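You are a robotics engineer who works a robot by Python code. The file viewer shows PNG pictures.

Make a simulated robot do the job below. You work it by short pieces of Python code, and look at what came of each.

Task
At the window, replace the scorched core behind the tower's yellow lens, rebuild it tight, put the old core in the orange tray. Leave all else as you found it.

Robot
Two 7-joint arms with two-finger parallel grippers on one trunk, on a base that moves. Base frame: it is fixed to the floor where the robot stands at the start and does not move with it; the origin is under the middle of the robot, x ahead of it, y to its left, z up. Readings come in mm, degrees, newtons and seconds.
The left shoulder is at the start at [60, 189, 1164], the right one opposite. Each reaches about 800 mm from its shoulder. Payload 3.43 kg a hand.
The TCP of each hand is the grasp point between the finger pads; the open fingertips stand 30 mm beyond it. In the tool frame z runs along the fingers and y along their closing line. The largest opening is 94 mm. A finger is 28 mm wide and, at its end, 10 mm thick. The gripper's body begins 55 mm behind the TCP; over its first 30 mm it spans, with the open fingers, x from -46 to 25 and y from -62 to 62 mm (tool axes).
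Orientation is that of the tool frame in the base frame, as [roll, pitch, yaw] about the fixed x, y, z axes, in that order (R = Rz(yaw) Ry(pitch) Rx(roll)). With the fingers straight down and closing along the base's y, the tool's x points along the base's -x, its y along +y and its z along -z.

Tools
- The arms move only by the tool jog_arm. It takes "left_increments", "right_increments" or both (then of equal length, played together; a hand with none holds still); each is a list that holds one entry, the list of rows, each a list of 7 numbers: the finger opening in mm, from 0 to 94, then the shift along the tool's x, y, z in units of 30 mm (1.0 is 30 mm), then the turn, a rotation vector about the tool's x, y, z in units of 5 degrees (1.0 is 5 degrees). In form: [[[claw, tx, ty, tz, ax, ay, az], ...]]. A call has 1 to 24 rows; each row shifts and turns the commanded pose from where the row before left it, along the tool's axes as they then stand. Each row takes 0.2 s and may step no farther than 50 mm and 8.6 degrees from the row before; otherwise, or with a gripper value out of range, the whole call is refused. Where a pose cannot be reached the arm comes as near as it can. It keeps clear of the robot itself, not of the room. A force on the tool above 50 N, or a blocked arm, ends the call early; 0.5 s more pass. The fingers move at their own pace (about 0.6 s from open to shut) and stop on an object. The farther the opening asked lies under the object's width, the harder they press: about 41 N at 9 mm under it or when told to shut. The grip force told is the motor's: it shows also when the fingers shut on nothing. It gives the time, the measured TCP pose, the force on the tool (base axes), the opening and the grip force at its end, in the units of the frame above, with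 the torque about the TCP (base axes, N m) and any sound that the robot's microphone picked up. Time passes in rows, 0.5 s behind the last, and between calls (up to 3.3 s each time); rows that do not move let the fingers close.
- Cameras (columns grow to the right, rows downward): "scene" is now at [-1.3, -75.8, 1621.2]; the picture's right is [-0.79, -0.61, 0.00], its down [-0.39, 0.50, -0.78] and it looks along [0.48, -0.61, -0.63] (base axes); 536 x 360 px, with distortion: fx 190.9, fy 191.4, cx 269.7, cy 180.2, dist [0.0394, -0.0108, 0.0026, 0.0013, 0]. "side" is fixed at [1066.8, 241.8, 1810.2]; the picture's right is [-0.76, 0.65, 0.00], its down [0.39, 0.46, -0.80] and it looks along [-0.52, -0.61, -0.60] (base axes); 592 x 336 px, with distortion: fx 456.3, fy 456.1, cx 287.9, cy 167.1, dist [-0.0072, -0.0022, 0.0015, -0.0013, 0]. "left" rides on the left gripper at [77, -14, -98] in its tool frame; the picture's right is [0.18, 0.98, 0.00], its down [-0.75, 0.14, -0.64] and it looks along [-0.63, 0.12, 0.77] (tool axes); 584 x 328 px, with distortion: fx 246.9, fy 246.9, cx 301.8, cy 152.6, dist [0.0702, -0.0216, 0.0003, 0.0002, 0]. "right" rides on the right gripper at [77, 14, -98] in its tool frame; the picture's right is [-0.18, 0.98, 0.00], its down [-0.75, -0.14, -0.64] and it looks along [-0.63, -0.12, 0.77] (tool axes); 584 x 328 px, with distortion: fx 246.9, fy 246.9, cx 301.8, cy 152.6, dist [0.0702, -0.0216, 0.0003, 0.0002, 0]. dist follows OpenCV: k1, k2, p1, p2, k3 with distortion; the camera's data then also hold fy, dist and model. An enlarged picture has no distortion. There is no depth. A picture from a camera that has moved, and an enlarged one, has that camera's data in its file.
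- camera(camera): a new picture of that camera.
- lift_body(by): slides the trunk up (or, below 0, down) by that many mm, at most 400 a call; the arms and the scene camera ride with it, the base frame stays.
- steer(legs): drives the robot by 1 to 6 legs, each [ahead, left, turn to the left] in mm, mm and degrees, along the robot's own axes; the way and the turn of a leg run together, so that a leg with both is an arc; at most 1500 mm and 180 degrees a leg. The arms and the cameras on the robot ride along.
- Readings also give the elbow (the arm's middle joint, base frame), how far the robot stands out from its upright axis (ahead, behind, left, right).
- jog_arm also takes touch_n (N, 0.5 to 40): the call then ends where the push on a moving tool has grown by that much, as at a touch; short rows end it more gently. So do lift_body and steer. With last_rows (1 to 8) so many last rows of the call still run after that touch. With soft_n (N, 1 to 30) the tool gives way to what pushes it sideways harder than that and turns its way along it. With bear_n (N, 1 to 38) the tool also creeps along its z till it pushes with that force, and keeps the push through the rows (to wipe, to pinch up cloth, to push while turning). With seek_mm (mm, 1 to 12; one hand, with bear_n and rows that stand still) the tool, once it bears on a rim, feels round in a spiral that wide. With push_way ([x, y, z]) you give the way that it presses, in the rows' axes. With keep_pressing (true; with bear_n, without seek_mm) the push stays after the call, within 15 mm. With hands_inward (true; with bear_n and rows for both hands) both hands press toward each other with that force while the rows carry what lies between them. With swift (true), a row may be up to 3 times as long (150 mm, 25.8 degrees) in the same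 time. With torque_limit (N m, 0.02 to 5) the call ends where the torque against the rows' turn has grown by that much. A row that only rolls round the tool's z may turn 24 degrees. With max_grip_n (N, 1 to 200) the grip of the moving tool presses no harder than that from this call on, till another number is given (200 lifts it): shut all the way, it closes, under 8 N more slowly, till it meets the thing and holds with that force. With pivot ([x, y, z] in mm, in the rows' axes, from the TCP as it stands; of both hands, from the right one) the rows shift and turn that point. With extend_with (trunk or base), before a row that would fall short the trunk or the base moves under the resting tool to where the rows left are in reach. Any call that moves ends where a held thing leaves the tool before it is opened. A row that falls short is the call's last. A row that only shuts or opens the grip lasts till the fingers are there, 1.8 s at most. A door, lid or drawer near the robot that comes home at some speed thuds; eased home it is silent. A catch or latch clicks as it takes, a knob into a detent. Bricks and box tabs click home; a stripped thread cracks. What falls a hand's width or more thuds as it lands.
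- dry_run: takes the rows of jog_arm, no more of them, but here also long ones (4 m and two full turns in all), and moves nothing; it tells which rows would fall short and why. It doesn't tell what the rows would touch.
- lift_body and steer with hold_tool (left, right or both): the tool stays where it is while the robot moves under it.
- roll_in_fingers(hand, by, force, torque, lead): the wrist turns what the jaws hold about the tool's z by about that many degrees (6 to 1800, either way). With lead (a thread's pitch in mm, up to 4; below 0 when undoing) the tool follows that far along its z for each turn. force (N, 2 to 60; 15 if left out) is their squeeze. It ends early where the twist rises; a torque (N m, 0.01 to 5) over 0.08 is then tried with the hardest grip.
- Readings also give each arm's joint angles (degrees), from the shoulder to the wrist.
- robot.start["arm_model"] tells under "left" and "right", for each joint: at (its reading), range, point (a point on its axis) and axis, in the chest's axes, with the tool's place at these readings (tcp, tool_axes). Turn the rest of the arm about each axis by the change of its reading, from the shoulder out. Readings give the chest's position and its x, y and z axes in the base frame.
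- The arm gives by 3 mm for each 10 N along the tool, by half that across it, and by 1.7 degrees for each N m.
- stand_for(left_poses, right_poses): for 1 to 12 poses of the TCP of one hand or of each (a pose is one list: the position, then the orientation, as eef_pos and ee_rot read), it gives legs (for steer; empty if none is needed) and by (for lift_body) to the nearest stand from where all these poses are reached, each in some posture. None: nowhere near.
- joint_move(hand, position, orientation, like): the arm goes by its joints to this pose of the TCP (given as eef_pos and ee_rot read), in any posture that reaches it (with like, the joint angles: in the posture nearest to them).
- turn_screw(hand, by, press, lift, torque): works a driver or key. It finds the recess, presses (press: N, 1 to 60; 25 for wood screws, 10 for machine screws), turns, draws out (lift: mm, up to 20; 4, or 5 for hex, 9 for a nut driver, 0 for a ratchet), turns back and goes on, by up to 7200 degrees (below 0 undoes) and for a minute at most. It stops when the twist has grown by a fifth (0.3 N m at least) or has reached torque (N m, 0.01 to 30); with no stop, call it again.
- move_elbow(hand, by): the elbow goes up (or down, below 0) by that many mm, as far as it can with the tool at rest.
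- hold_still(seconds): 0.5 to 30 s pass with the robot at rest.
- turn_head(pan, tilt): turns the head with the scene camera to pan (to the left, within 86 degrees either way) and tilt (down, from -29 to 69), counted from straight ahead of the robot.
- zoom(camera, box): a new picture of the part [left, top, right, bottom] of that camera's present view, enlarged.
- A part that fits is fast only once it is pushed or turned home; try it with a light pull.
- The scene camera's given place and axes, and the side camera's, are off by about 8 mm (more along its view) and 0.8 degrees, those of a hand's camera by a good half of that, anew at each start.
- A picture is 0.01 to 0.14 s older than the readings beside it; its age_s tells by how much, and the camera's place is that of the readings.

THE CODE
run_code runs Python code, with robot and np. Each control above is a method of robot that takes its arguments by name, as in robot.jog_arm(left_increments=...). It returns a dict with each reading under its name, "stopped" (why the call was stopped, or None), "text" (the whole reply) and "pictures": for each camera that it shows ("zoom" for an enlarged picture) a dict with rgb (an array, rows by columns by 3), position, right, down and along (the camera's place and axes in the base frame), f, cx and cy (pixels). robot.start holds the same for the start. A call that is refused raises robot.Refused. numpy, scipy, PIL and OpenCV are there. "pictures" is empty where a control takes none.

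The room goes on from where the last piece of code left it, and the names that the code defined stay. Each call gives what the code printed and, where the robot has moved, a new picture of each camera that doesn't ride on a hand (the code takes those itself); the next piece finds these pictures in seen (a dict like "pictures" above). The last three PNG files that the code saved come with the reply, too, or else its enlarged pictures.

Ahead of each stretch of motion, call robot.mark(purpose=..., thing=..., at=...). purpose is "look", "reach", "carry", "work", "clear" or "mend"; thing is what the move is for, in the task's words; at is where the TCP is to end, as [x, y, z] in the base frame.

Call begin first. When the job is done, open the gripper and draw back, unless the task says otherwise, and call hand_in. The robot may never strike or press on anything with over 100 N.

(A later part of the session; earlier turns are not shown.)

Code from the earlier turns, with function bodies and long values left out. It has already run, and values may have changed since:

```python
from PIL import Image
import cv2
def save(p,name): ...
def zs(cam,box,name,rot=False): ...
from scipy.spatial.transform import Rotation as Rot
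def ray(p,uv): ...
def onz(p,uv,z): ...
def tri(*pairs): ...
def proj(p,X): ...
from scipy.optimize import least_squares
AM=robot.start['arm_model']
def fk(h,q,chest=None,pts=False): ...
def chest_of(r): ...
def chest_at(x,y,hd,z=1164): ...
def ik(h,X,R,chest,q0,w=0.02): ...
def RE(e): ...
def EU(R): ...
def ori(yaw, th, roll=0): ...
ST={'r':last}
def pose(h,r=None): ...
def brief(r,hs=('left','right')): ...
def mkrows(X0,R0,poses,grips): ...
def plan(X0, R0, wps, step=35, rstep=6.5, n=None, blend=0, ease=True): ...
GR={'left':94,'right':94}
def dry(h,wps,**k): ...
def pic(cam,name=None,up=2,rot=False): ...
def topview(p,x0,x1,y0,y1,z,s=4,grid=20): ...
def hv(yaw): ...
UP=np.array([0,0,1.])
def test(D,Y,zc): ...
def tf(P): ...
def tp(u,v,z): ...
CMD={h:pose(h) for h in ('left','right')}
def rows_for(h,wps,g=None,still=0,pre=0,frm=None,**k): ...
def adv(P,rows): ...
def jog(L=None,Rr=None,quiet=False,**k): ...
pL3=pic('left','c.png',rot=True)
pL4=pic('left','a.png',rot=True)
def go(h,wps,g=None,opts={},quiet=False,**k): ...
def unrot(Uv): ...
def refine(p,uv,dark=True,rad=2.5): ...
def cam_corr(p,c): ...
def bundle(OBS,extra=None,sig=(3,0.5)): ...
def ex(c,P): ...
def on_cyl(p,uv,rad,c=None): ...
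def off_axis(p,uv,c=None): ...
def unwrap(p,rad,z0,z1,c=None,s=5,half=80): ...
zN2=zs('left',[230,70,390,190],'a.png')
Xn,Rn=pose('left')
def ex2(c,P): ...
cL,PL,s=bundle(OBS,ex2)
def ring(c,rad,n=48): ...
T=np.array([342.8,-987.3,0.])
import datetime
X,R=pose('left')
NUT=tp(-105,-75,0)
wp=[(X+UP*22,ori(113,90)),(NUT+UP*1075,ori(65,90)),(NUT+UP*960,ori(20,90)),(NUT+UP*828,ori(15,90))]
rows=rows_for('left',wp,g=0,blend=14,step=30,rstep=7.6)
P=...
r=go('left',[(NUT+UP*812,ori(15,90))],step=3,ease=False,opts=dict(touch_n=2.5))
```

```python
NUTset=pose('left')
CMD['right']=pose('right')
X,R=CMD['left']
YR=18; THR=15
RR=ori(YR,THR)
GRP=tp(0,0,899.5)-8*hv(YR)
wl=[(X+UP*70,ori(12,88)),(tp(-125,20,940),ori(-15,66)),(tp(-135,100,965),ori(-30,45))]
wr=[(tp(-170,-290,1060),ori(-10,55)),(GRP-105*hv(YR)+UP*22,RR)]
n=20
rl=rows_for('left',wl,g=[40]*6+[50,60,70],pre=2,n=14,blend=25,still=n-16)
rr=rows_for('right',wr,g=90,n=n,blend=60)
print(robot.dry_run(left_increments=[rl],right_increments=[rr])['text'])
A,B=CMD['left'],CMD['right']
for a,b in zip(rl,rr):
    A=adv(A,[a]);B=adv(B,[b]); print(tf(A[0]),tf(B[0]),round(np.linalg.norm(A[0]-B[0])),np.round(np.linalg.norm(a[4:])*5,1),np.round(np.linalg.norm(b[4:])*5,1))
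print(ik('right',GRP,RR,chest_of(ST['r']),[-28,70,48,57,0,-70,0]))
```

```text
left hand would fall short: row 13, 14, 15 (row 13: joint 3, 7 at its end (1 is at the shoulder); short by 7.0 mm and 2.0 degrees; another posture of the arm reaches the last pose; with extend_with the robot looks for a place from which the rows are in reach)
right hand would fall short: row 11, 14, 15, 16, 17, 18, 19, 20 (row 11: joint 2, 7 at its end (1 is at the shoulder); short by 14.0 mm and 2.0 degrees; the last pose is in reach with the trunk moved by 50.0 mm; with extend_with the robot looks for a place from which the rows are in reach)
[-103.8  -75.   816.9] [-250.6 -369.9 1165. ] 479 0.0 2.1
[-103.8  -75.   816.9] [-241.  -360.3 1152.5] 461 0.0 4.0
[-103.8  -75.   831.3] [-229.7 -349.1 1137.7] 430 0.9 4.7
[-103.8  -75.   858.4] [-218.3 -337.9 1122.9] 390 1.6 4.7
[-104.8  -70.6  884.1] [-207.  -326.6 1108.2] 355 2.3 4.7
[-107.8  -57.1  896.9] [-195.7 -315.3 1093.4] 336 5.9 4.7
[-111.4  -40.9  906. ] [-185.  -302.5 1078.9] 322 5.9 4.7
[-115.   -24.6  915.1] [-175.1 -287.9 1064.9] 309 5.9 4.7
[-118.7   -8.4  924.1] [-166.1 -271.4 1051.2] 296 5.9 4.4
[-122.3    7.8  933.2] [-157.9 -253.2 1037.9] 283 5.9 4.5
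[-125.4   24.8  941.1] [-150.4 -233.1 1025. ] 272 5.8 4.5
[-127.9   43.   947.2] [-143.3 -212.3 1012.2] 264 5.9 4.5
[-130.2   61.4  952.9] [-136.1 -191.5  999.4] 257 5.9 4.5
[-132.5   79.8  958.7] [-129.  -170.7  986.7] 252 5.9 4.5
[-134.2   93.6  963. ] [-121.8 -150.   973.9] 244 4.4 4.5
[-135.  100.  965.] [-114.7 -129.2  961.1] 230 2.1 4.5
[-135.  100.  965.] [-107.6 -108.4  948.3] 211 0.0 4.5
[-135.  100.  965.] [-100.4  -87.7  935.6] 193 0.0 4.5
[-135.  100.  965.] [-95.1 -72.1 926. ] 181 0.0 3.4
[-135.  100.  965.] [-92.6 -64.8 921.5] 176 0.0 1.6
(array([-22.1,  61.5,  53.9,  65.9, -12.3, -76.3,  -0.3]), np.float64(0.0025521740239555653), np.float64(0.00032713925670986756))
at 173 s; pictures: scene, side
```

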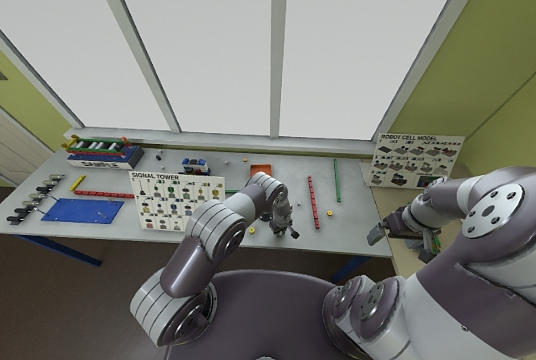

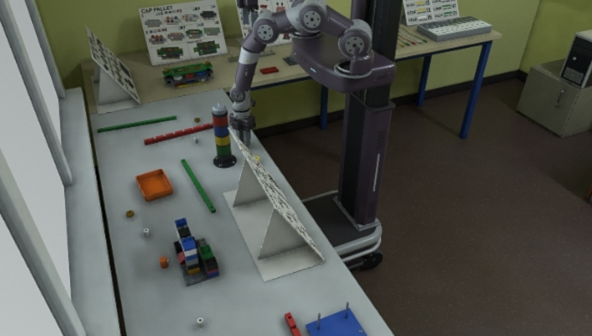

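```python
def shoulder(h):
    c,Rc=chest_of(ST['r']); return c+Rc@np.array(AM[h]['point'][1])
def bearing(h,X): d=np.array(X)-shoulder(h); return np.degrees(np.arctan2(d[1],d[0]))
def theta_roll(h,X,R):
    b=bearing(h,X); z=R[:,2]; th=np.degrees(np.arctan2(-z[2],z@hv(b)))
    M=ori(b,th).T@R; return th,np.degrees(np.arctan2(M[1,0],M[0,0]))
def plane_poses(h,wps,frm=None,**k):
    # wps: (X, theta, roll); the hand stays in the arm's vertical plane
    X0,R0=frm or CMD[h]; th0,ro0=theta_roll(h,X0,R0)
    fake=lambda th,ro: ori(0,th,ro)
    ps=plan(X0,fake(th0,ro0),[(w[0],fake(w[1],w[2])) for w in wps],**k)
    out=[]; E=R0@ori(bearing(h,X0),th0,ro0).T; ev=Rot.from_matrix(E).as_rotvec()
    for i,(X,Rf) in enumerate(ps):
        z=Rf[:,2]; th=np.degrees(np.arctan2(-z[2],z[0])); M=ori(0,th).T@Rf; ro=np.degrees(np.arctan2(M[1,0],M[0,0]))
        out.append((X,Rot.from_rotvec(ev*max(0,1-(i+1)/3)).as_matrix()@ori(bearing(h,X),th,ro)))
    return out
def plane_rows(h,wps,g=None,pre=0,still=0,**k):
    X0,R0=CMD[h]; ps=[(X0,R0)]*pre+plane_poses(h,wps,**k); ps+=[ps[-1]]*still
    g=GR[h] if g is None else g
    gs=[g]*len(ps) if np.isscalar(g) else (list(g)+[g[-1]]*24)[:len(ps)]
    return mkrows(X0,R0,ps,gs)
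X,R=CMD['left']; print(theta_roll('left',X,R),theta_roll('right',*CMD['right']))
YR=bearing('right',T); print(YR,bearing('left',T)); RR=ori(YR,THR); GRP=tp(0,0,899.5)-8*hv(YR)
wl=[(X+UP*70,88,-45),(tp(-125,20,940),66,-15),(tp(-135,100,965),45,0)]
wr=[(tp(-130,-260,1060),55,0),(GRP-95*hv(YR)+UP*22,THR,0)]
n=20
rl=plane_rows('left',wl,g=[40]*6+[50,60,70],pre=2,n=15,blend=25,still=n-17)
rr=plane_rows('right',wr,g=90,n=n,blend=60)
print(robot.dry_run(left_increments=[rl],right_increments=[rr])['text'])
A,B=CMD['left'],CMD['right']
for a,b in zip(rl,rr):
    A=adv(A,[a]);B=adv(B,[b]); print(tf(A[0]),tf(B[0]),round(np.linalg.norm(A[0]-B[0])),np.round(np.linalg.norm(a[4:])*5,1),np.round(np.linalg.norm(b[4:])*5,1))
```

```text
(np.float64(90.13253608950751), np.float64(-65.41801500312032)) (np.float64(90.20180594081357), np.float64(-37.92407655033917))
10.696938284072955 -35.07682663476434
every row is in reach
[-103.8  -75.   816.9] [-249.8 -369.5 1166.4] 480 0.0 1.6
[-103.8  -75.   816.9] [-238.6 -359.3 1156.5] 463 0.0 3.1
[-103.8  -75.   826.4] [-225.4 -347.3 1144.8] 436 2.8 3.7
[-103.8  -75.   844.5] [-212.3 -335.2 1133.1] 403 5.3 3.8
[-103.8  -75.   865.7] [-199.1 -323.2 1121.4] 369 6.2 3.9
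[-104.5  -71.8  884.4] [-185.9 -311.1 1109.7] 339 5.9 4.0
[-107.4  -59.1  895.8] [-172.7 -299.1 1098. ] 321 5.2 4.1
[-110.9  -43.1  904.7] [-159.6 -287.  1086.3] 308 5.0 4.1
[-114.5  -27.2  913.6] [-147.4 -273.6 1074.1] 296 5.0 4.2
[-118.   -11.2  922.5] [-137.2 -257.5 1061.1] 283 4.9 4.2
[-121.6    4.7  931.5] [-128.9 -238.9 1047.2] 270 4.8 5.1
[-124.9   21.4  939.7] [-122.6 -217.6 1032.4] 256 4.7 5.9
[-127.5   40.1  946.3] [-117.9 -194.  1016.9] 245 5.3 6.1
[-129.9   59.4  952.3] [-113.5 -170.  1001.3] 235 5.4 6.0
[-132.3   78.8  958.4] [-109.2 -146.1  985.6] 228 5.5 5.9
[-134.2   93.2  962.9] [-104.8 -122.1  970. ] 217 4.2 5.8
[-135.  100.  965.] [-100.4  -98.2  954.3] 201 2.0 5.6
[-135.  100.  965.] [-96.  -74.2 938.7] 180 0.0 5.5
[-135.  100.  965.] [-92.7 -56.3 927. ] 166 0.0 4.0
[-135.  100.  965.] [-91.2 -47.9 921.5] 160 0.0 1.9
at 173 s; pictures: scene, side
```

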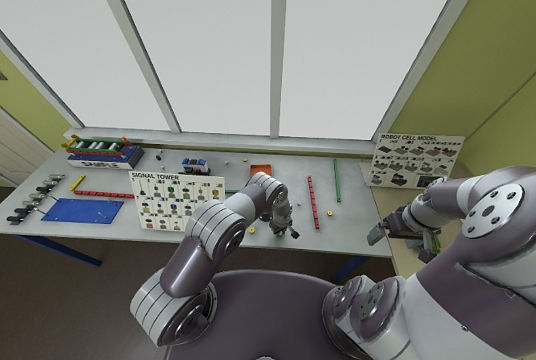

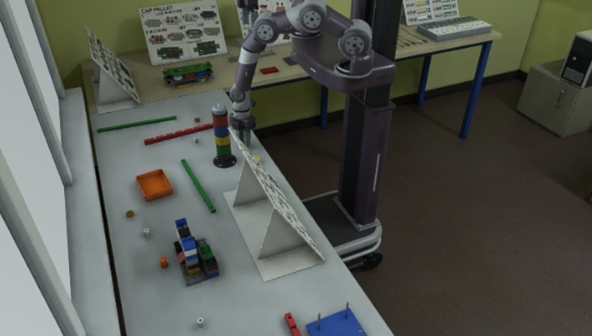

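```python
robot.mark(purpose='reach',thing="tower's yellow lens",at=[float(a) for a in GRP])
r=jog(rl,rr)
pR1=pic('right','a.png',rot=True); pL6=pic('left','b.png',rot=True)
```

```text
t 178.2 stopped None
left [242.6, -850.4, 964.4] [-179.7, 45.1, 154.7] F [1.1, 0.1, 0.4] T [0.0, -0.02, 0.01] w 70.0 g 0.0 q [-7.9, 18.2, 65.4, 112.8, -1.1, -61.6, -0.2]
right [241.2, -1006.5, 918.2] [-179.6, 74.9, -169.2] F [-0.4, -0.4, -0.2] T [0.02, 0.02, 0.03] w 89.9 g 0.0 q [-27.2, 47.2, 72.8, 75.5, 0.3, -90.4, 0.0]
chest [-151.0, -881.3, 1245.1] [-155.1, -882.4, -16.5] ["left joints allow a turn about the tool's z of: [170.0, -170.0]", "right joints allow a turn about the tool's z of: [170.0, -170.0]"]
  err left [-0.3  1.8 -0.6] [-0.2  0.  -0.2]
  err right [-0.4 -0.1 -3.3] [-0.1  0.1 -0.3]
at 178 s; pictures: scene, side, a.png, b.png
```

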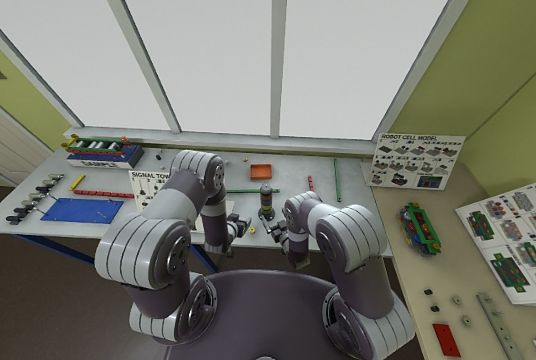

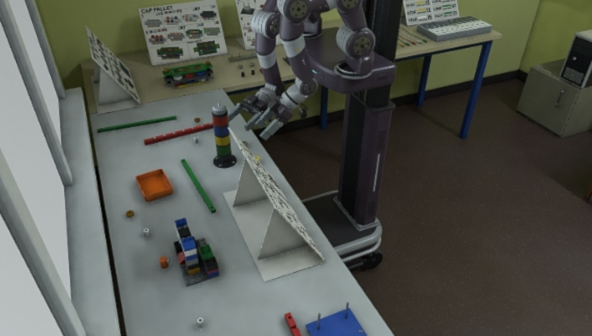

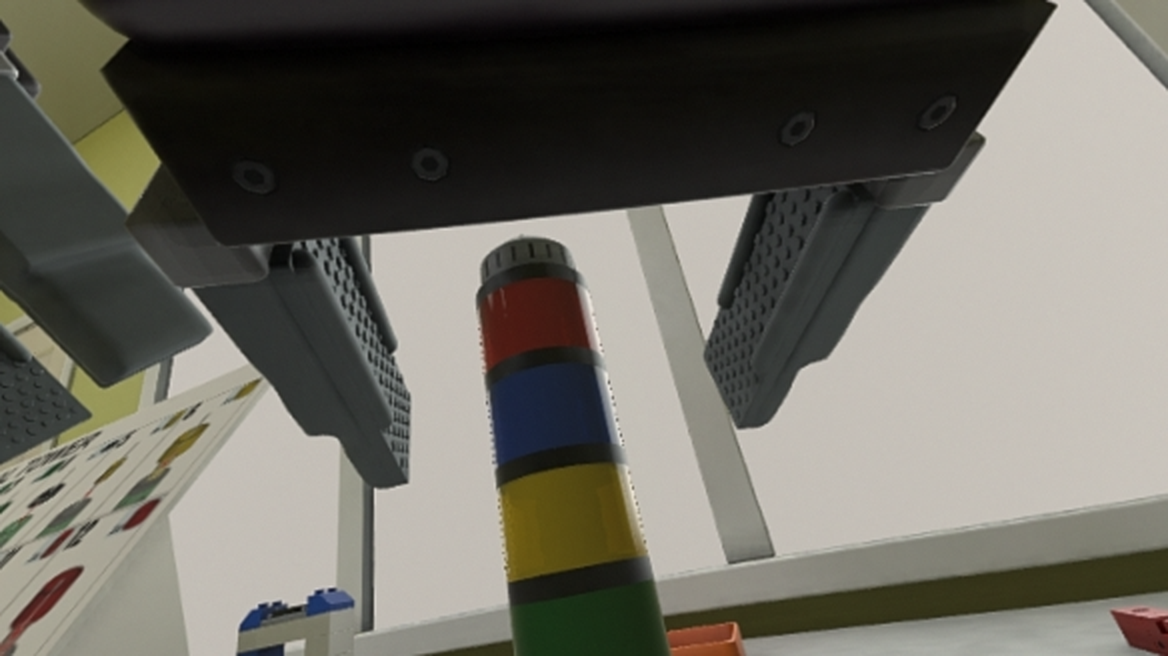

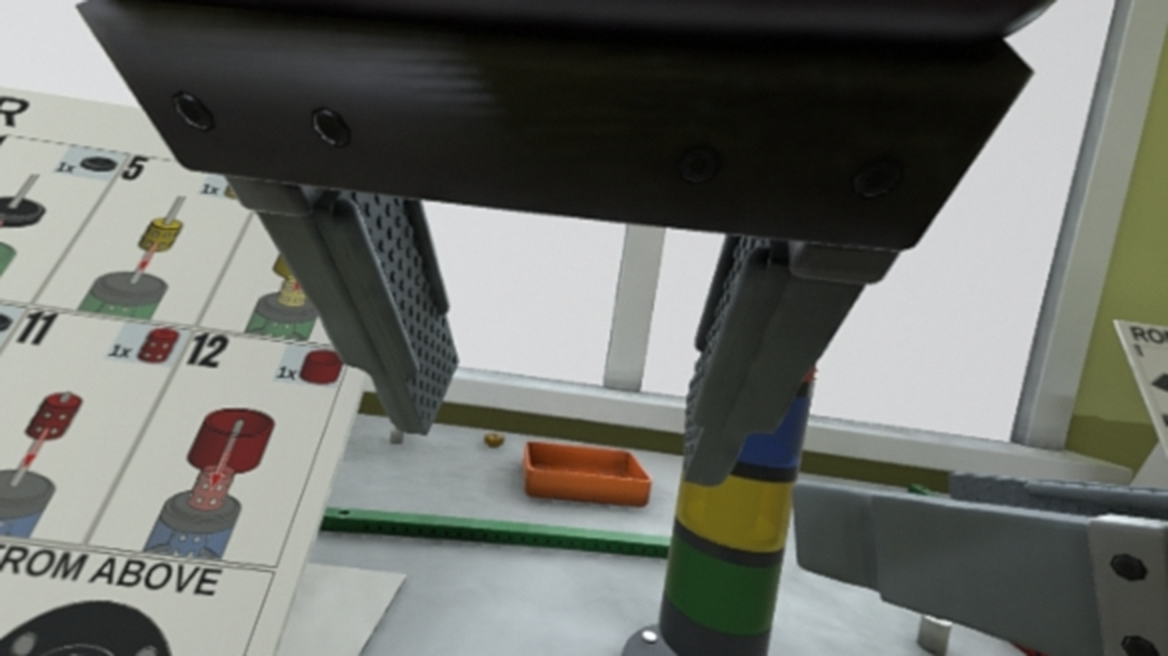

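```python
zR1=zs('right',[240,0,360,130],'a.png',True)
zL7=zs('left',[160,0,280,120],'b.png',True)
cR=np.zeros(6)
a=np.hstack([unwrap(cam_corr(zL7,cL),28,840,960,s=7),unwrap(pR1,28,840,960,s=7),unwrap(cam_corr(pL3,cL),28,840,960,s=7),unwrap(cam_corr(pL4,cL),28,840,960,s=7)])
Image.fromarray(a).save('c.png')
for Uv in [(512,620),(660,600),(497,475),(626,452),(478,300),(586,282)]:
    print(off_axis(pR1,unrot(Uv)),end=' ')
for Uv in [(667,570),(782,575)]:
    print('L',off_axis(cam_corr(pL6,cL),unrot(Uv)),end=' ')
```

```text
-22.76610445679843 33.880922236880835 -22.15723922433183 34.259974224499835 -21.07989906706661 34.12497500897193 L -26.558011531704295 L 28.577077479272667
at 178 s; pictures: a.png, b.png, c.png
```

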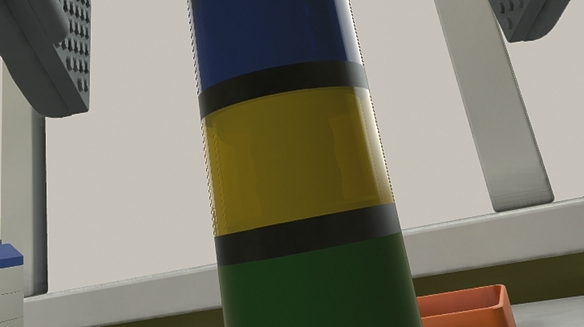

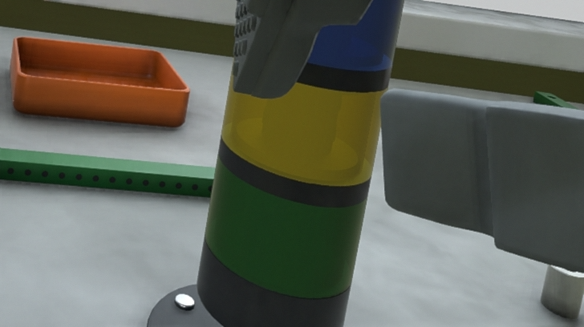

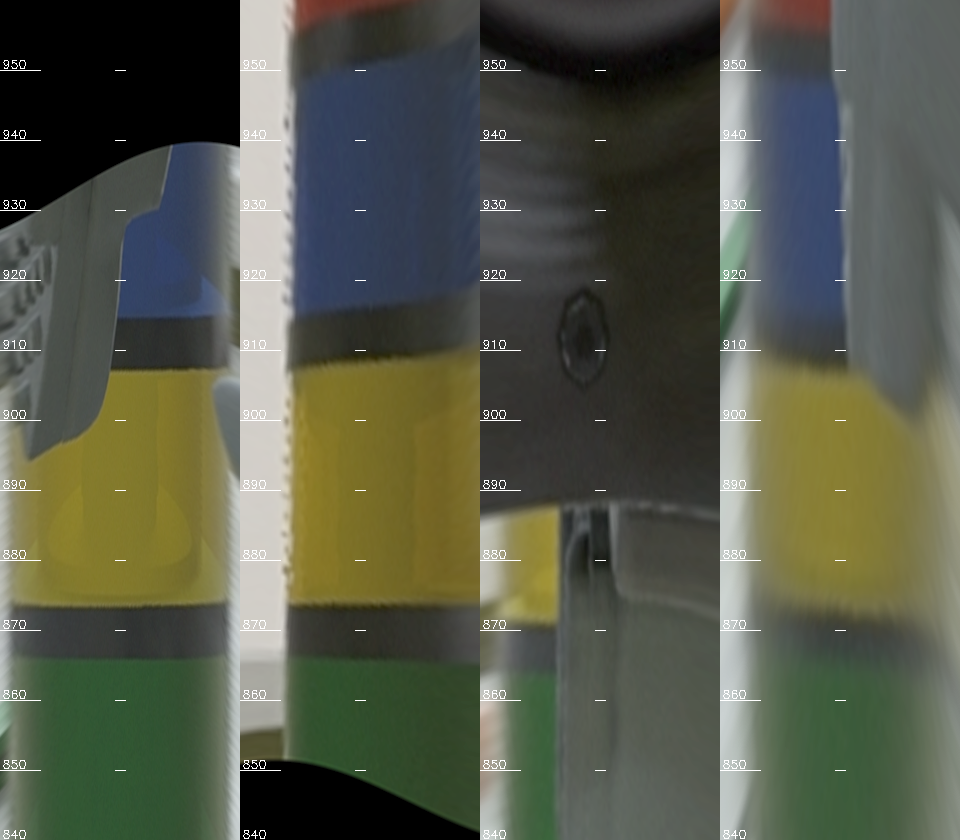

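```python
def rel(h,Xt,Rt=None):
    # commanded target that brings the measured pose to Xt, Rt
    Xm,Rm=pose(h); Xc,Rc=CMD[h]
    return (np.array(Xt)+(Xc-Xm), Rc if Rt is None else Rt@Rm.T@Rc)
X,R=pose('right'); w=45
for sg in (-1,1):
    print(sg,[ (2*(np.array([583,327])-proj(pR1,X+R@np.array(a))[0])+.5).round() for a in [(13,sg*w,29),(-13,sg*w,29)]])
GRP=tp(0,0,901)-8*hv(YR)
t=rel('right',GRP,RR)
rr=rows_for('right',[(t[0]-35*hv(YR),t[1]),t],g=84,step=20,blend=15,still=1)
rl=[[44,0,0,0,0,0,0]]*len(rr)
print(robot.dry_run(left_increments=[rl],right_increments=[rr])['text'])
r=jog(rl,rr)
pR2=pic('right','a.png',rot=True); pL7=pic('left','b.png',rot=True)
zH=zs('scene',[240,175,310,235],'c.png')
```

```text
-1 [array([720., 442.]), array([688., 370.])]
1 [array([398., 498.]), array([401., 415.])]
every row is in reach
t 181.3 stopped None
left [242.9, -851.4, 963.4] [-179.5, 45.2, 154.8] F [-0.3, 0.2, -0.6] T [-0.02, 0.0, 0.01] w 43.4 g 0.1 q [-8.3, 18.4, 65.6, 112.6, -0.9, -61.9, 0.0]
right [334.8, -989.6, 903.1] [-179.6, 75.0, -168.7] F [-0.2, 0.7, 0.3] T [-0.03, 0.01, 0.02] w 83.9 g 0.0 q [-27.0, 56.9, 60.6, 62.3, -0.4, -74.9, -0.1]
chest [-150.8, -881.3, 1245.1] [-155.1, -882.4, -16.5] ["left joints allow a turn about the tool's z of: [170.0, -170.0]", "right joints allow a turn about the tool's z of: [170.0, -170.0]"]
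  err left [-0.   0.8 -1.6] [-0.4 -0.  -0.2]
  err right [-0.5 -0.9 -1.2] [-0.2  0.1 -0.1]
at 181 s; pictures: scene, side, a.png, b.png, c.png
```

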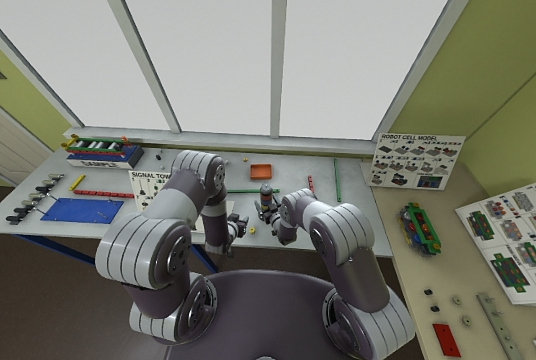

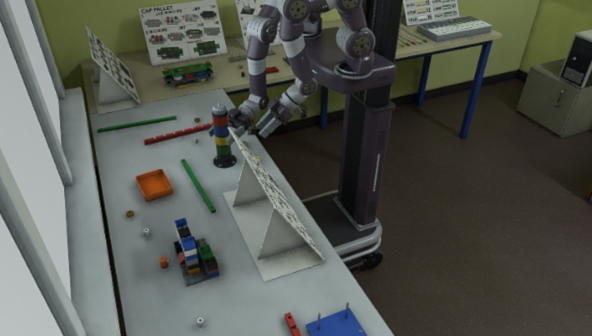

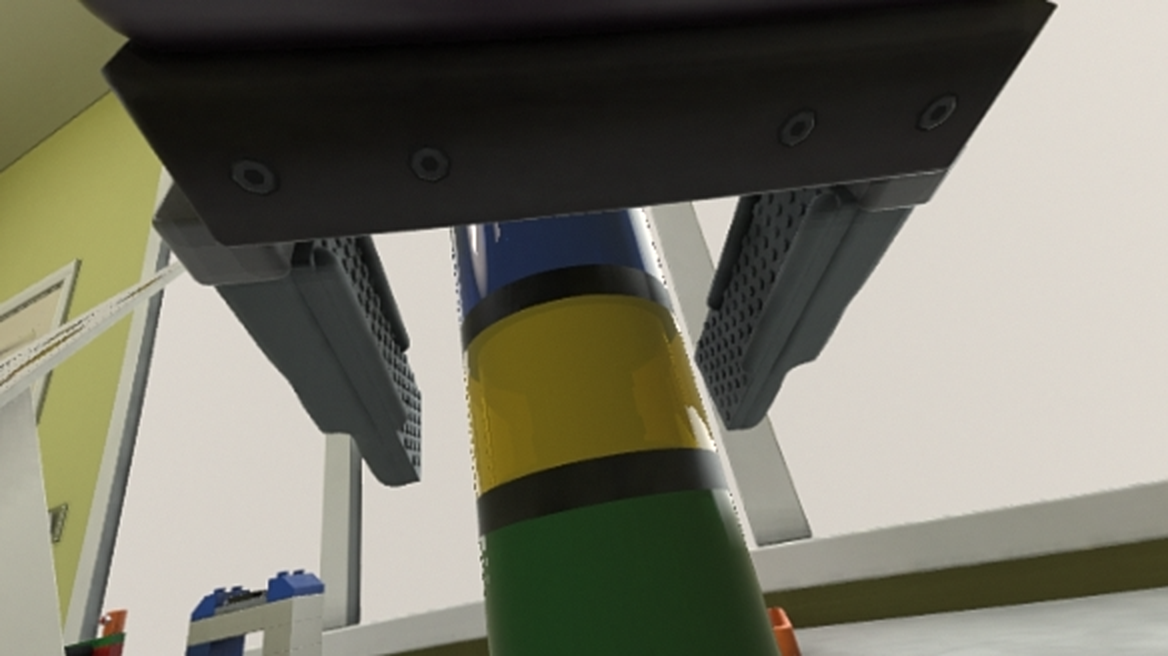

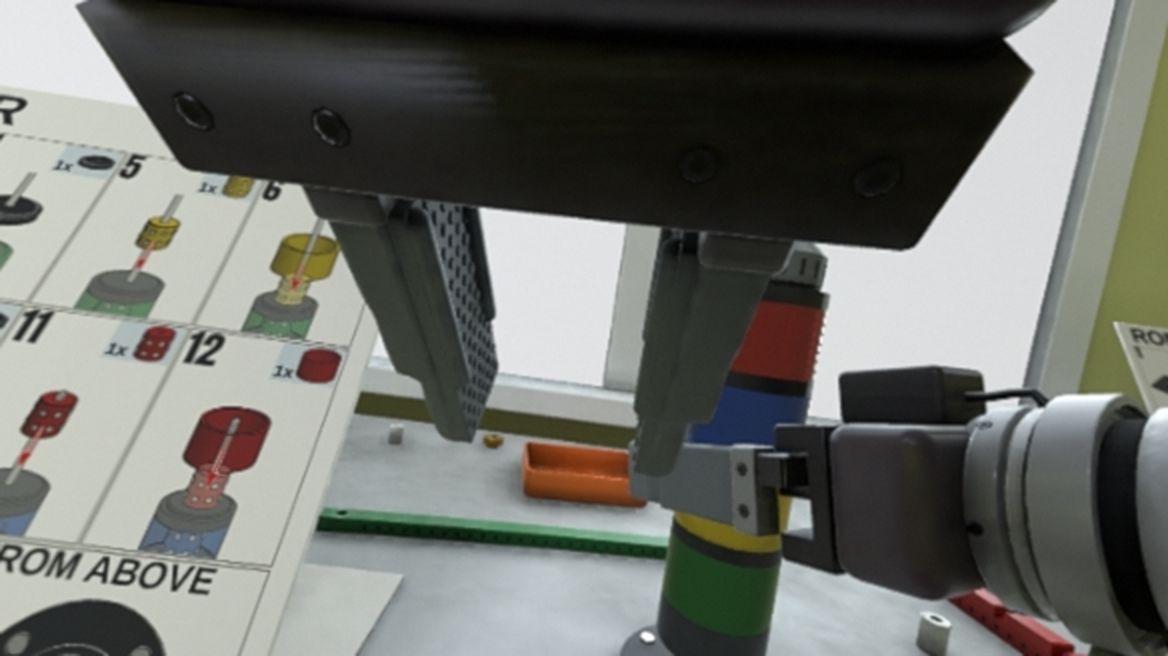

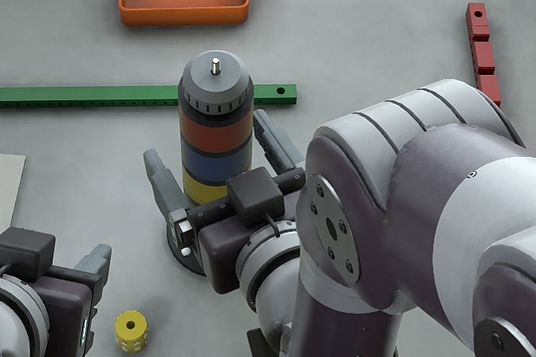

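```python
zR2=zs('right',[190,40,410,200],'a.png')
im=cv2.resize(zR2['rgb'],None,fx=2,fy=2,interpolation=cv2.INTER_CUBIC); Image.fromarray(im).save('a.png')
PR1=(np.array([241.2,-1006.5,918.2]),RE([-179.6,74.9,-169.2])); PR2=pose('right')
# finger corner offsets as the calibrated left camera sees its own fingers
cz=cam_corr(zN2,cL)
for uv,sg in [((391,122),-1),((757,189),1),((688,402),1)]:
    o,d=ray(cz,((uv[0]-.5)/2,(uv[1]-.5)/2)); o=Rn.T@(o-Xn); d=Rn.T@d; print(o+d*(29.5-o[2])/d[2])
```

```text
[ 13.1 -18.   29.5]
[12.9 19.5 29.5]
[-15.2  20.   29.5]
at 181 s; pictures: a.png
```

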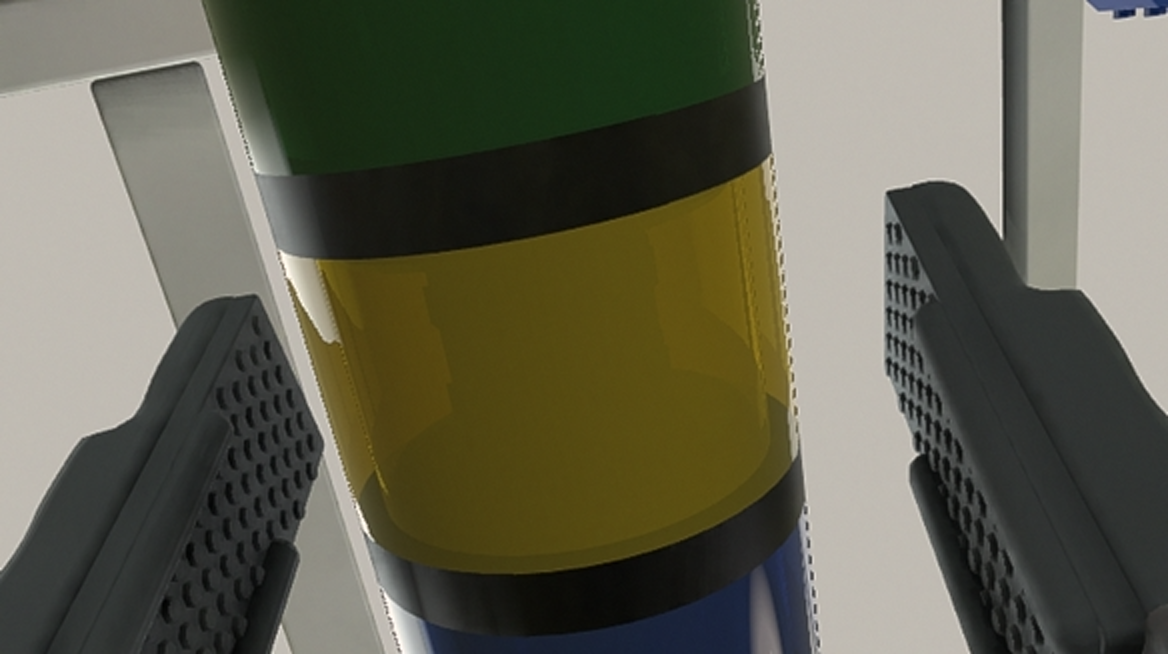

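```python
h2=lambda uv:((uv[0]-.5)/2,(uv[1]-.5)/2)
X,R=PR2; hw=83.9/2+0.9
fc=[((255,296),(13,-hw,29.5)),((324,447),(-14,-hw,29.5)),((886,191),(13,hw,29.5)),((885,375),(-14,hw,29.5))]
edges=[(zR2,h2(u)) for u in [(255,175),(280,253),(366,537),(764,78),(771,155),(802,455)]]+[(zR1,(583-u,326-v)) for u,v in [(216,250),(201,107),(398,217),(367,76)]]
front=[(zR2,h2((520,154)),865.8),(zR2,h2((530,238)),873.2),(zR2,h2((530,573)),907),(zR2,h2((540,636)),914.5),(zR1,(583-305,326-218),873.2),(zR1,(583-283,326-93),907)]
def f(x):
    c=x[:6]; ax=np.array([x[6],x[7],0]); rad=x[8]; dz=x[9]; res=[c[:3]/3,c[3:]/0.5,(ax-T)[:2]/2,[dz/2]]
    for uv,P in fc: res.append((proj(cam_corr(zR2,c),X+R@np.array(P))[0]-h2(uv))/2)
    for p,uv in edges: res.append([(abs(off_axis(cam_corr(p,c),uv,ax))-rad)/0.4])
    for p,uv,z in front: res.append([(on_cyl(cam_corr(p,c),uv,rad,ax)[2]-z-dz)/0.7])
    return np.concatenate(res)
s=least_squares(f,np.r_[np.zeros(6),T[:2],28,0]); sd=np.sqrt(np.diag(np.linalg.inv(s.jac.T@s.jac)))
with np.printoptions(precision=2): print(s.x,sd,s.fun)
cR=s.x[:6]; TR=np.array([s.x[6],s.x[7],0]); print('ahead',(TR-X)@hv(YR),'left',(TR-X)@hv(YR+90))
```

```text
[  -0.37   -4.5     3.32    0.12    0.87   -0.06  341.95 -989.4    27.62   -1.84] [0.56 0.79 0.83 0.3  0.19 0.21 1.22 0.34 0.26 0.49] [-0.12 -1.5   1.11  0.24  1.74 -0.12 -0.42 -1.05 -0.92  0.01  0.64 -0.56  0.27  0.19  0.99 -0.04 -2.47  0.33 -0.04 -0.24  0.08  0.02  0.87 -0.07
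 -1.02 -0.25  0.26  0.36  0.02 -0.05  0.38 -0.1  -0.93]
ahead 7.065815883040622 left -1.127196344592465
at 181 s; pictures: none, as the robot has not moved
```

```python
Xc,Rc=CMD['right']
t=(Xc-1.0*hv(YR+90)-2.3*UP,Rc)
rr=rows_for('right',[t],g=66,n=2)+[[62,0,0,0,0,0,0]]+[[0,0,0,0,0,0,0]]*7
r=jog(None,rr,max_grip_n=22)
def Fh(r,h,yaw):
    F=np.array(r.get(h+'_mean force',r[h+'_contact_force'])); return np.array([F@hv(yaw),F@hv(yaw+90),F[2]])
print('F ahead,left,up',Fh(r,'right',YR))
zR3=zs('right',[190,40,410,200],'a.png',True)
```

```text
t 184.1 stopped None
right [335.0, -990.0, 901.9] [-179.2, 75.1, -168.3] F [-0.4, 0.1, 1.0] T [0.06, 0.01, -0.02] w 58.6 g 19.7 q [-26.9, 57.4, 60.5, 62.0, -0.4, -75.1, -0.2]
chest [-150.8, -881.3, 1245.2] [-155.1, -882.4, -16.5] ["right joints allow a turn about the tool's z of: [170.0, -170.0]"]
  err right [-0.5 -0.3 -0.1] [-0.3 -0.1 -0.1]
F ahead,left,up [-0.1 -0.3  0.8]
at 184 s; pictures: scene, side, a.png
```

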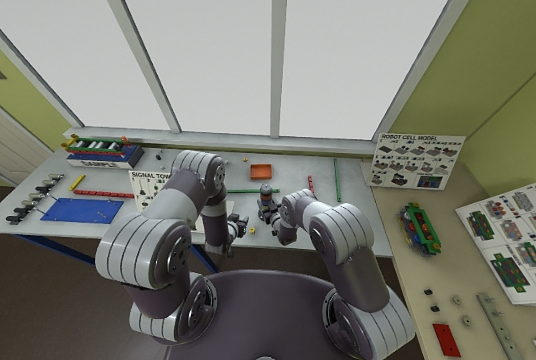

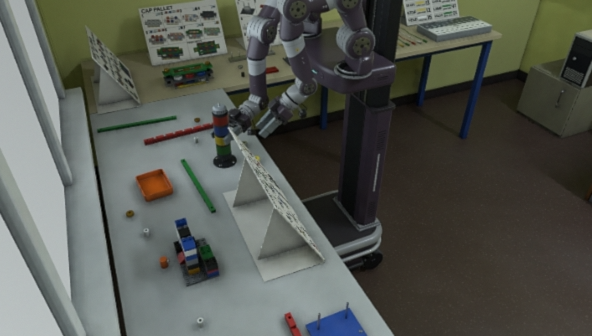

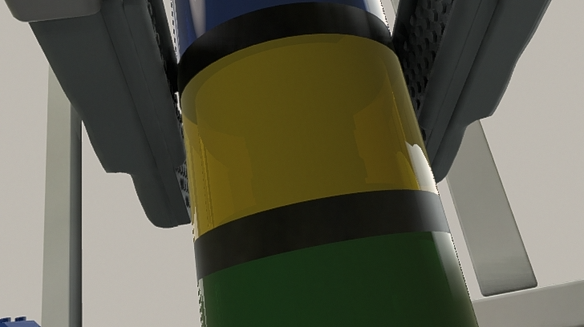

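```python
def big(cam,box,name,rot=False,k=2,gam=0.6):
    z=robot.zoom(camera=cam,box=box)['pictures']['zoom']; im=z['rgb'][::-1,::-1] if rot else z['rgb']
    im=(255*(im/255.)**gam).astype(np.uint8)
    Image.fromarray(cv2.resize(np.ascontiguousarray(im),None,fx=k,fy=k,interpolation=cv2.INTER_CUBIC)).save(name); return z
za=big('right',[310,80,410,190],'a.png',True)
zb=big('right',[190,100,290,210],'b.png',True)
zc=big('scene',[250,188,290,218],'c.png')
```

```text
at 184 s; pictures: a.png, b.png, c.png
```

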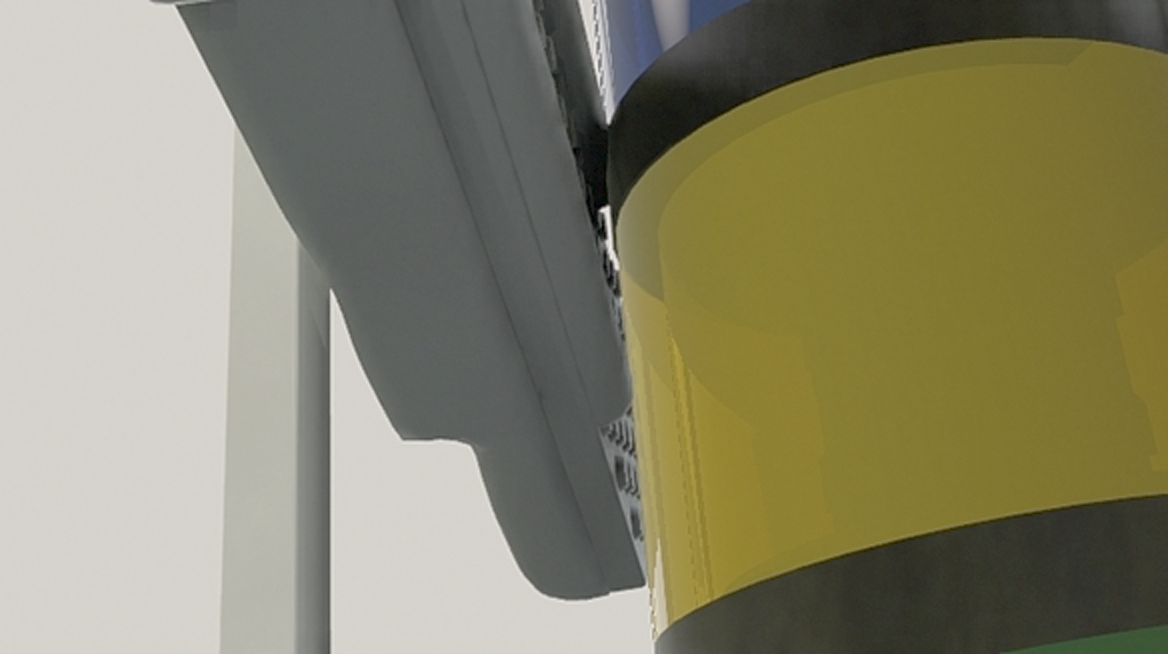

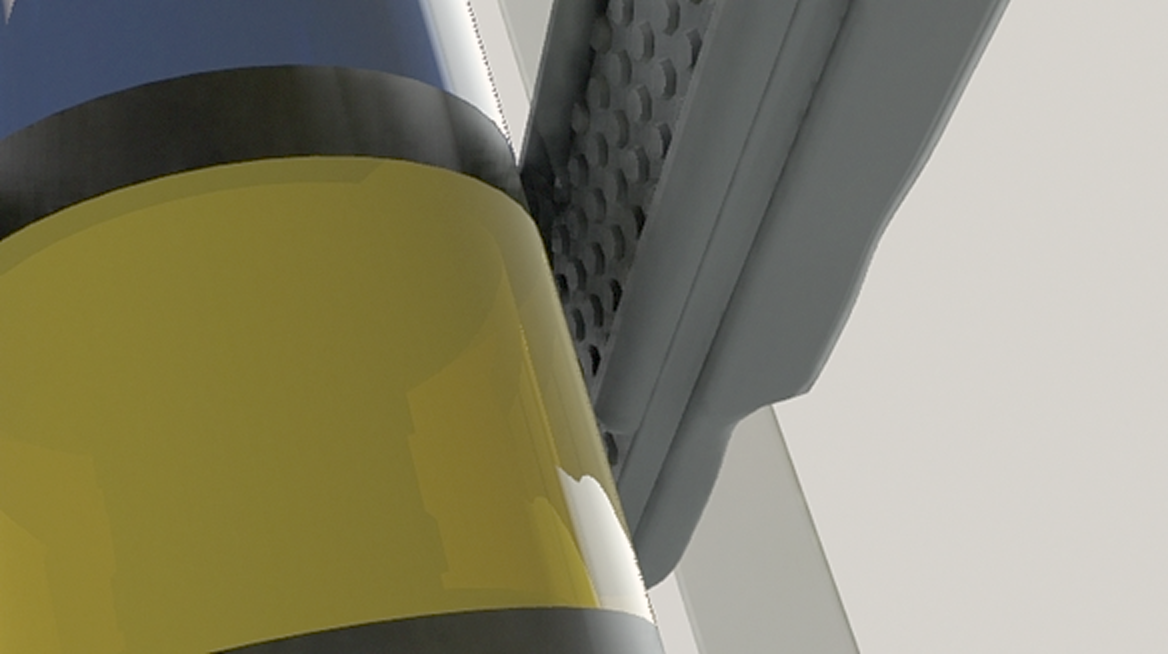

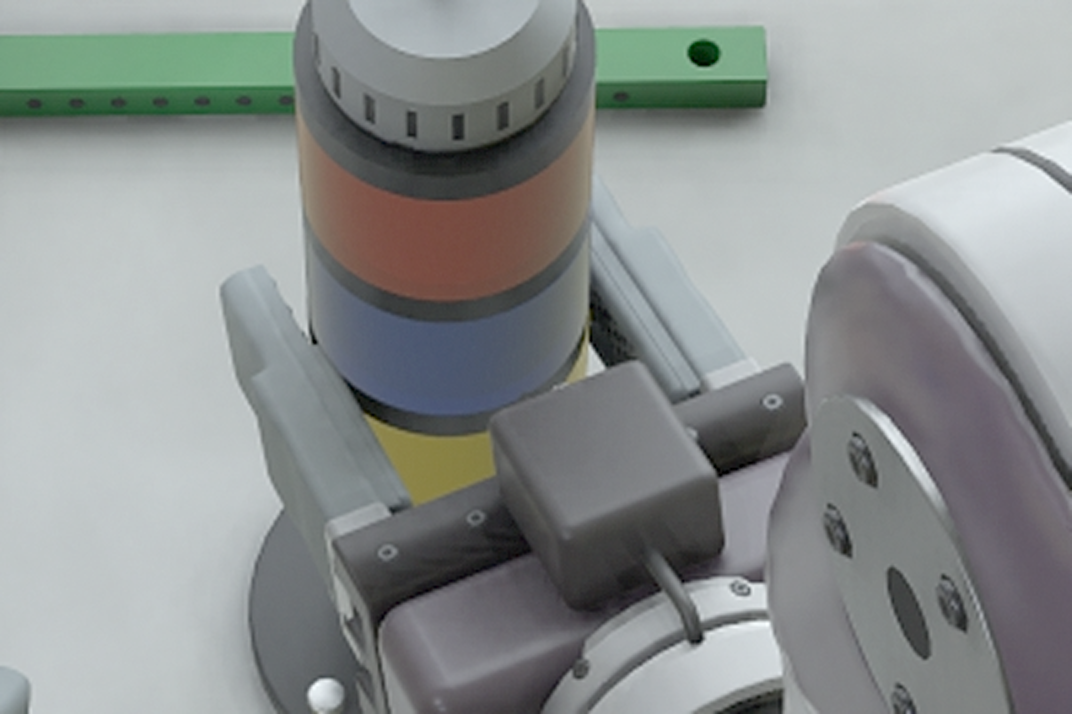

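```python
Xc,Rc=CMD['right']
t=(Xc+5.0*hv(YR)-3.9*UP-0.2*hv(YR+90),Rc)
rr=rows_for('right',[t],g=66,n=2,pre=1,still=1)+[[0,0,0,0,0,0,0]]*7
r=jog(None,rr,max_grip_n=22)
print('F ahead,left,up',Fh(r,'right',YR))
za=big('right',[310,80,410,190],'a.png',True)
zb=big('right',[190,100,290,210],'b.png',True)
zc=big('scene',[250,188,290,218],'c.png')
```

```text
t 187.0 stopped None
right [340.0, -988.6, 898.2] [-179.1, 75.2, -168.1] F [1.3, -0.6, 2.0] T [-0.01, -0.02, -0.02] w 59.0 g 19.3 q [-27.0, 58.7, 59.6, 60.7, -0.3, -74.3, -0.3]
chest [-150.9, -881.3, 1245.2] [-155.1, -882.4, -16.5] ["right joints allow a turn about the tool's z of: [170.0, -170.0]"]
  err right [-0.5  0.4  0.1] [-0.3 -0.2  0. ]
F ahead,left,up [ 0.1 -0.3  2. ]
at 187 s; pictures: scene, side, a.png, b.png, c.png
```

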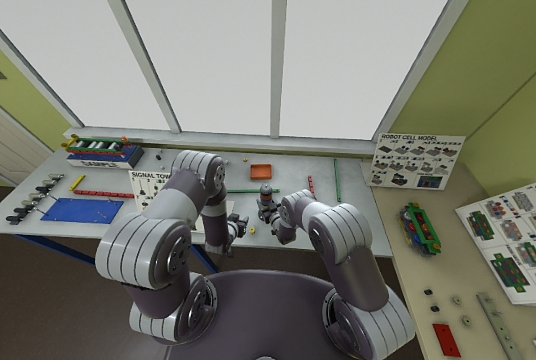

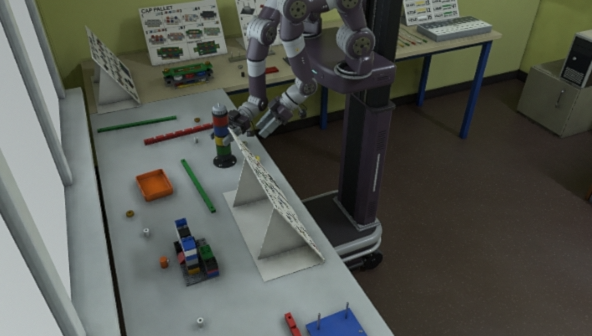

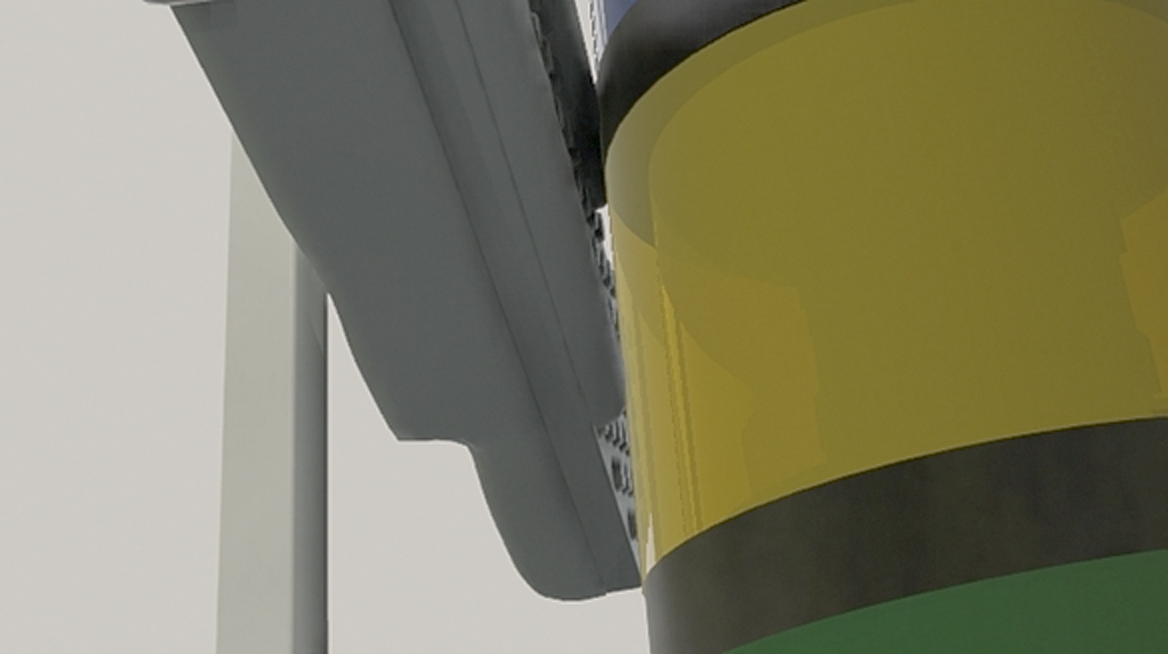

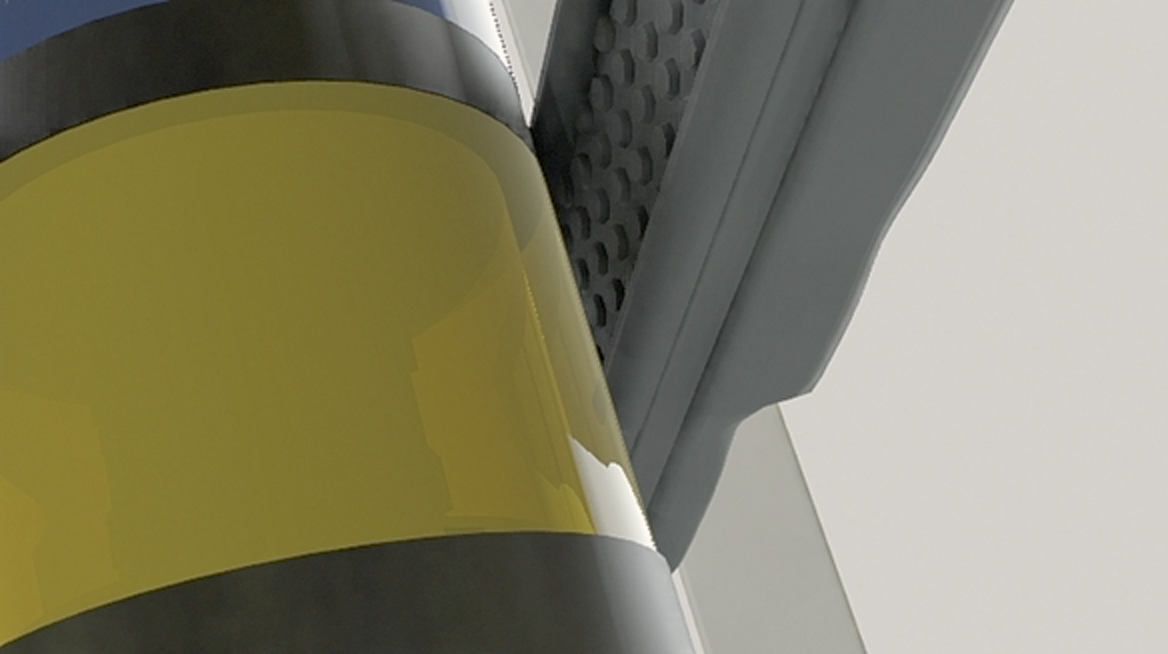

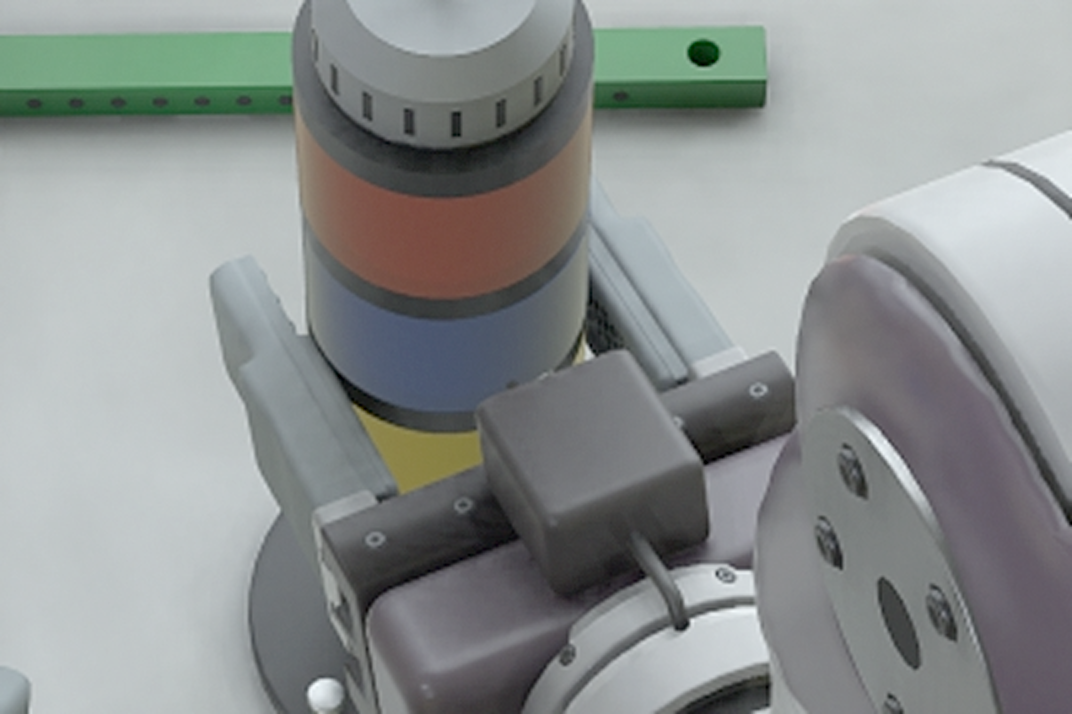

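```python
SG={'meas':pose('right'),'cmd':CMD['right'],'q':ST['r']['right_joint angles']}
LOG=[]
def logR(r): LOG.append((pose('right'),CMD['right'],Fh(r,'right',YR))); print('F ahead,left,up',LOG[-1][2],' off',(pose('right')[0]-SG['meas'][0])@hv(YR),(pose('right')[0]-SG['meas'][0])@hv(YR+90))
Xc,Rc=SG['cmd']
robot.mark(purpose='carry',thing='yellow lens with the tiers above it',at=[float(a) for a in Xc+UP*185])
r=go('right',[(Xc+UP*32,Rc)],step=5,still=2,opts=dict(touch_n=10)); logR(r)
pR3=pic('right','a.png',rot=True); zL8=big('left',[130,0,290,210],'b.png',True)
zS4=big('side',[196,85,252,176],'c.png')
```

```text
t 189.2 stopped None
right [340.3, -989.5, 929.4] [-179.1, 75.0, -168.3] F [0.8, 0.1, -1.7] T [0.03, 0.04, 0.05] w 59.0 g 19.4 q [-26.9, 51.2, 61.2, 66.3, -0.4, -73.9, -0.2]
chest [-150.5, -881.3, 1245.1] [-155.1, -882.4, -16.5] ["right joints allow a turn about the tool's z of: [170.0, -170.0]"]
  err right [-0.2 -0.5 -0.7] [-0.3  0.  -0.1]
F ahead,left,up [ 0.5 -0.1 -1.6]  off 0.12773411848810845 -0.9400446771159506
at 189 s; pictures: scene, side, a.png, b.png, c.png
```

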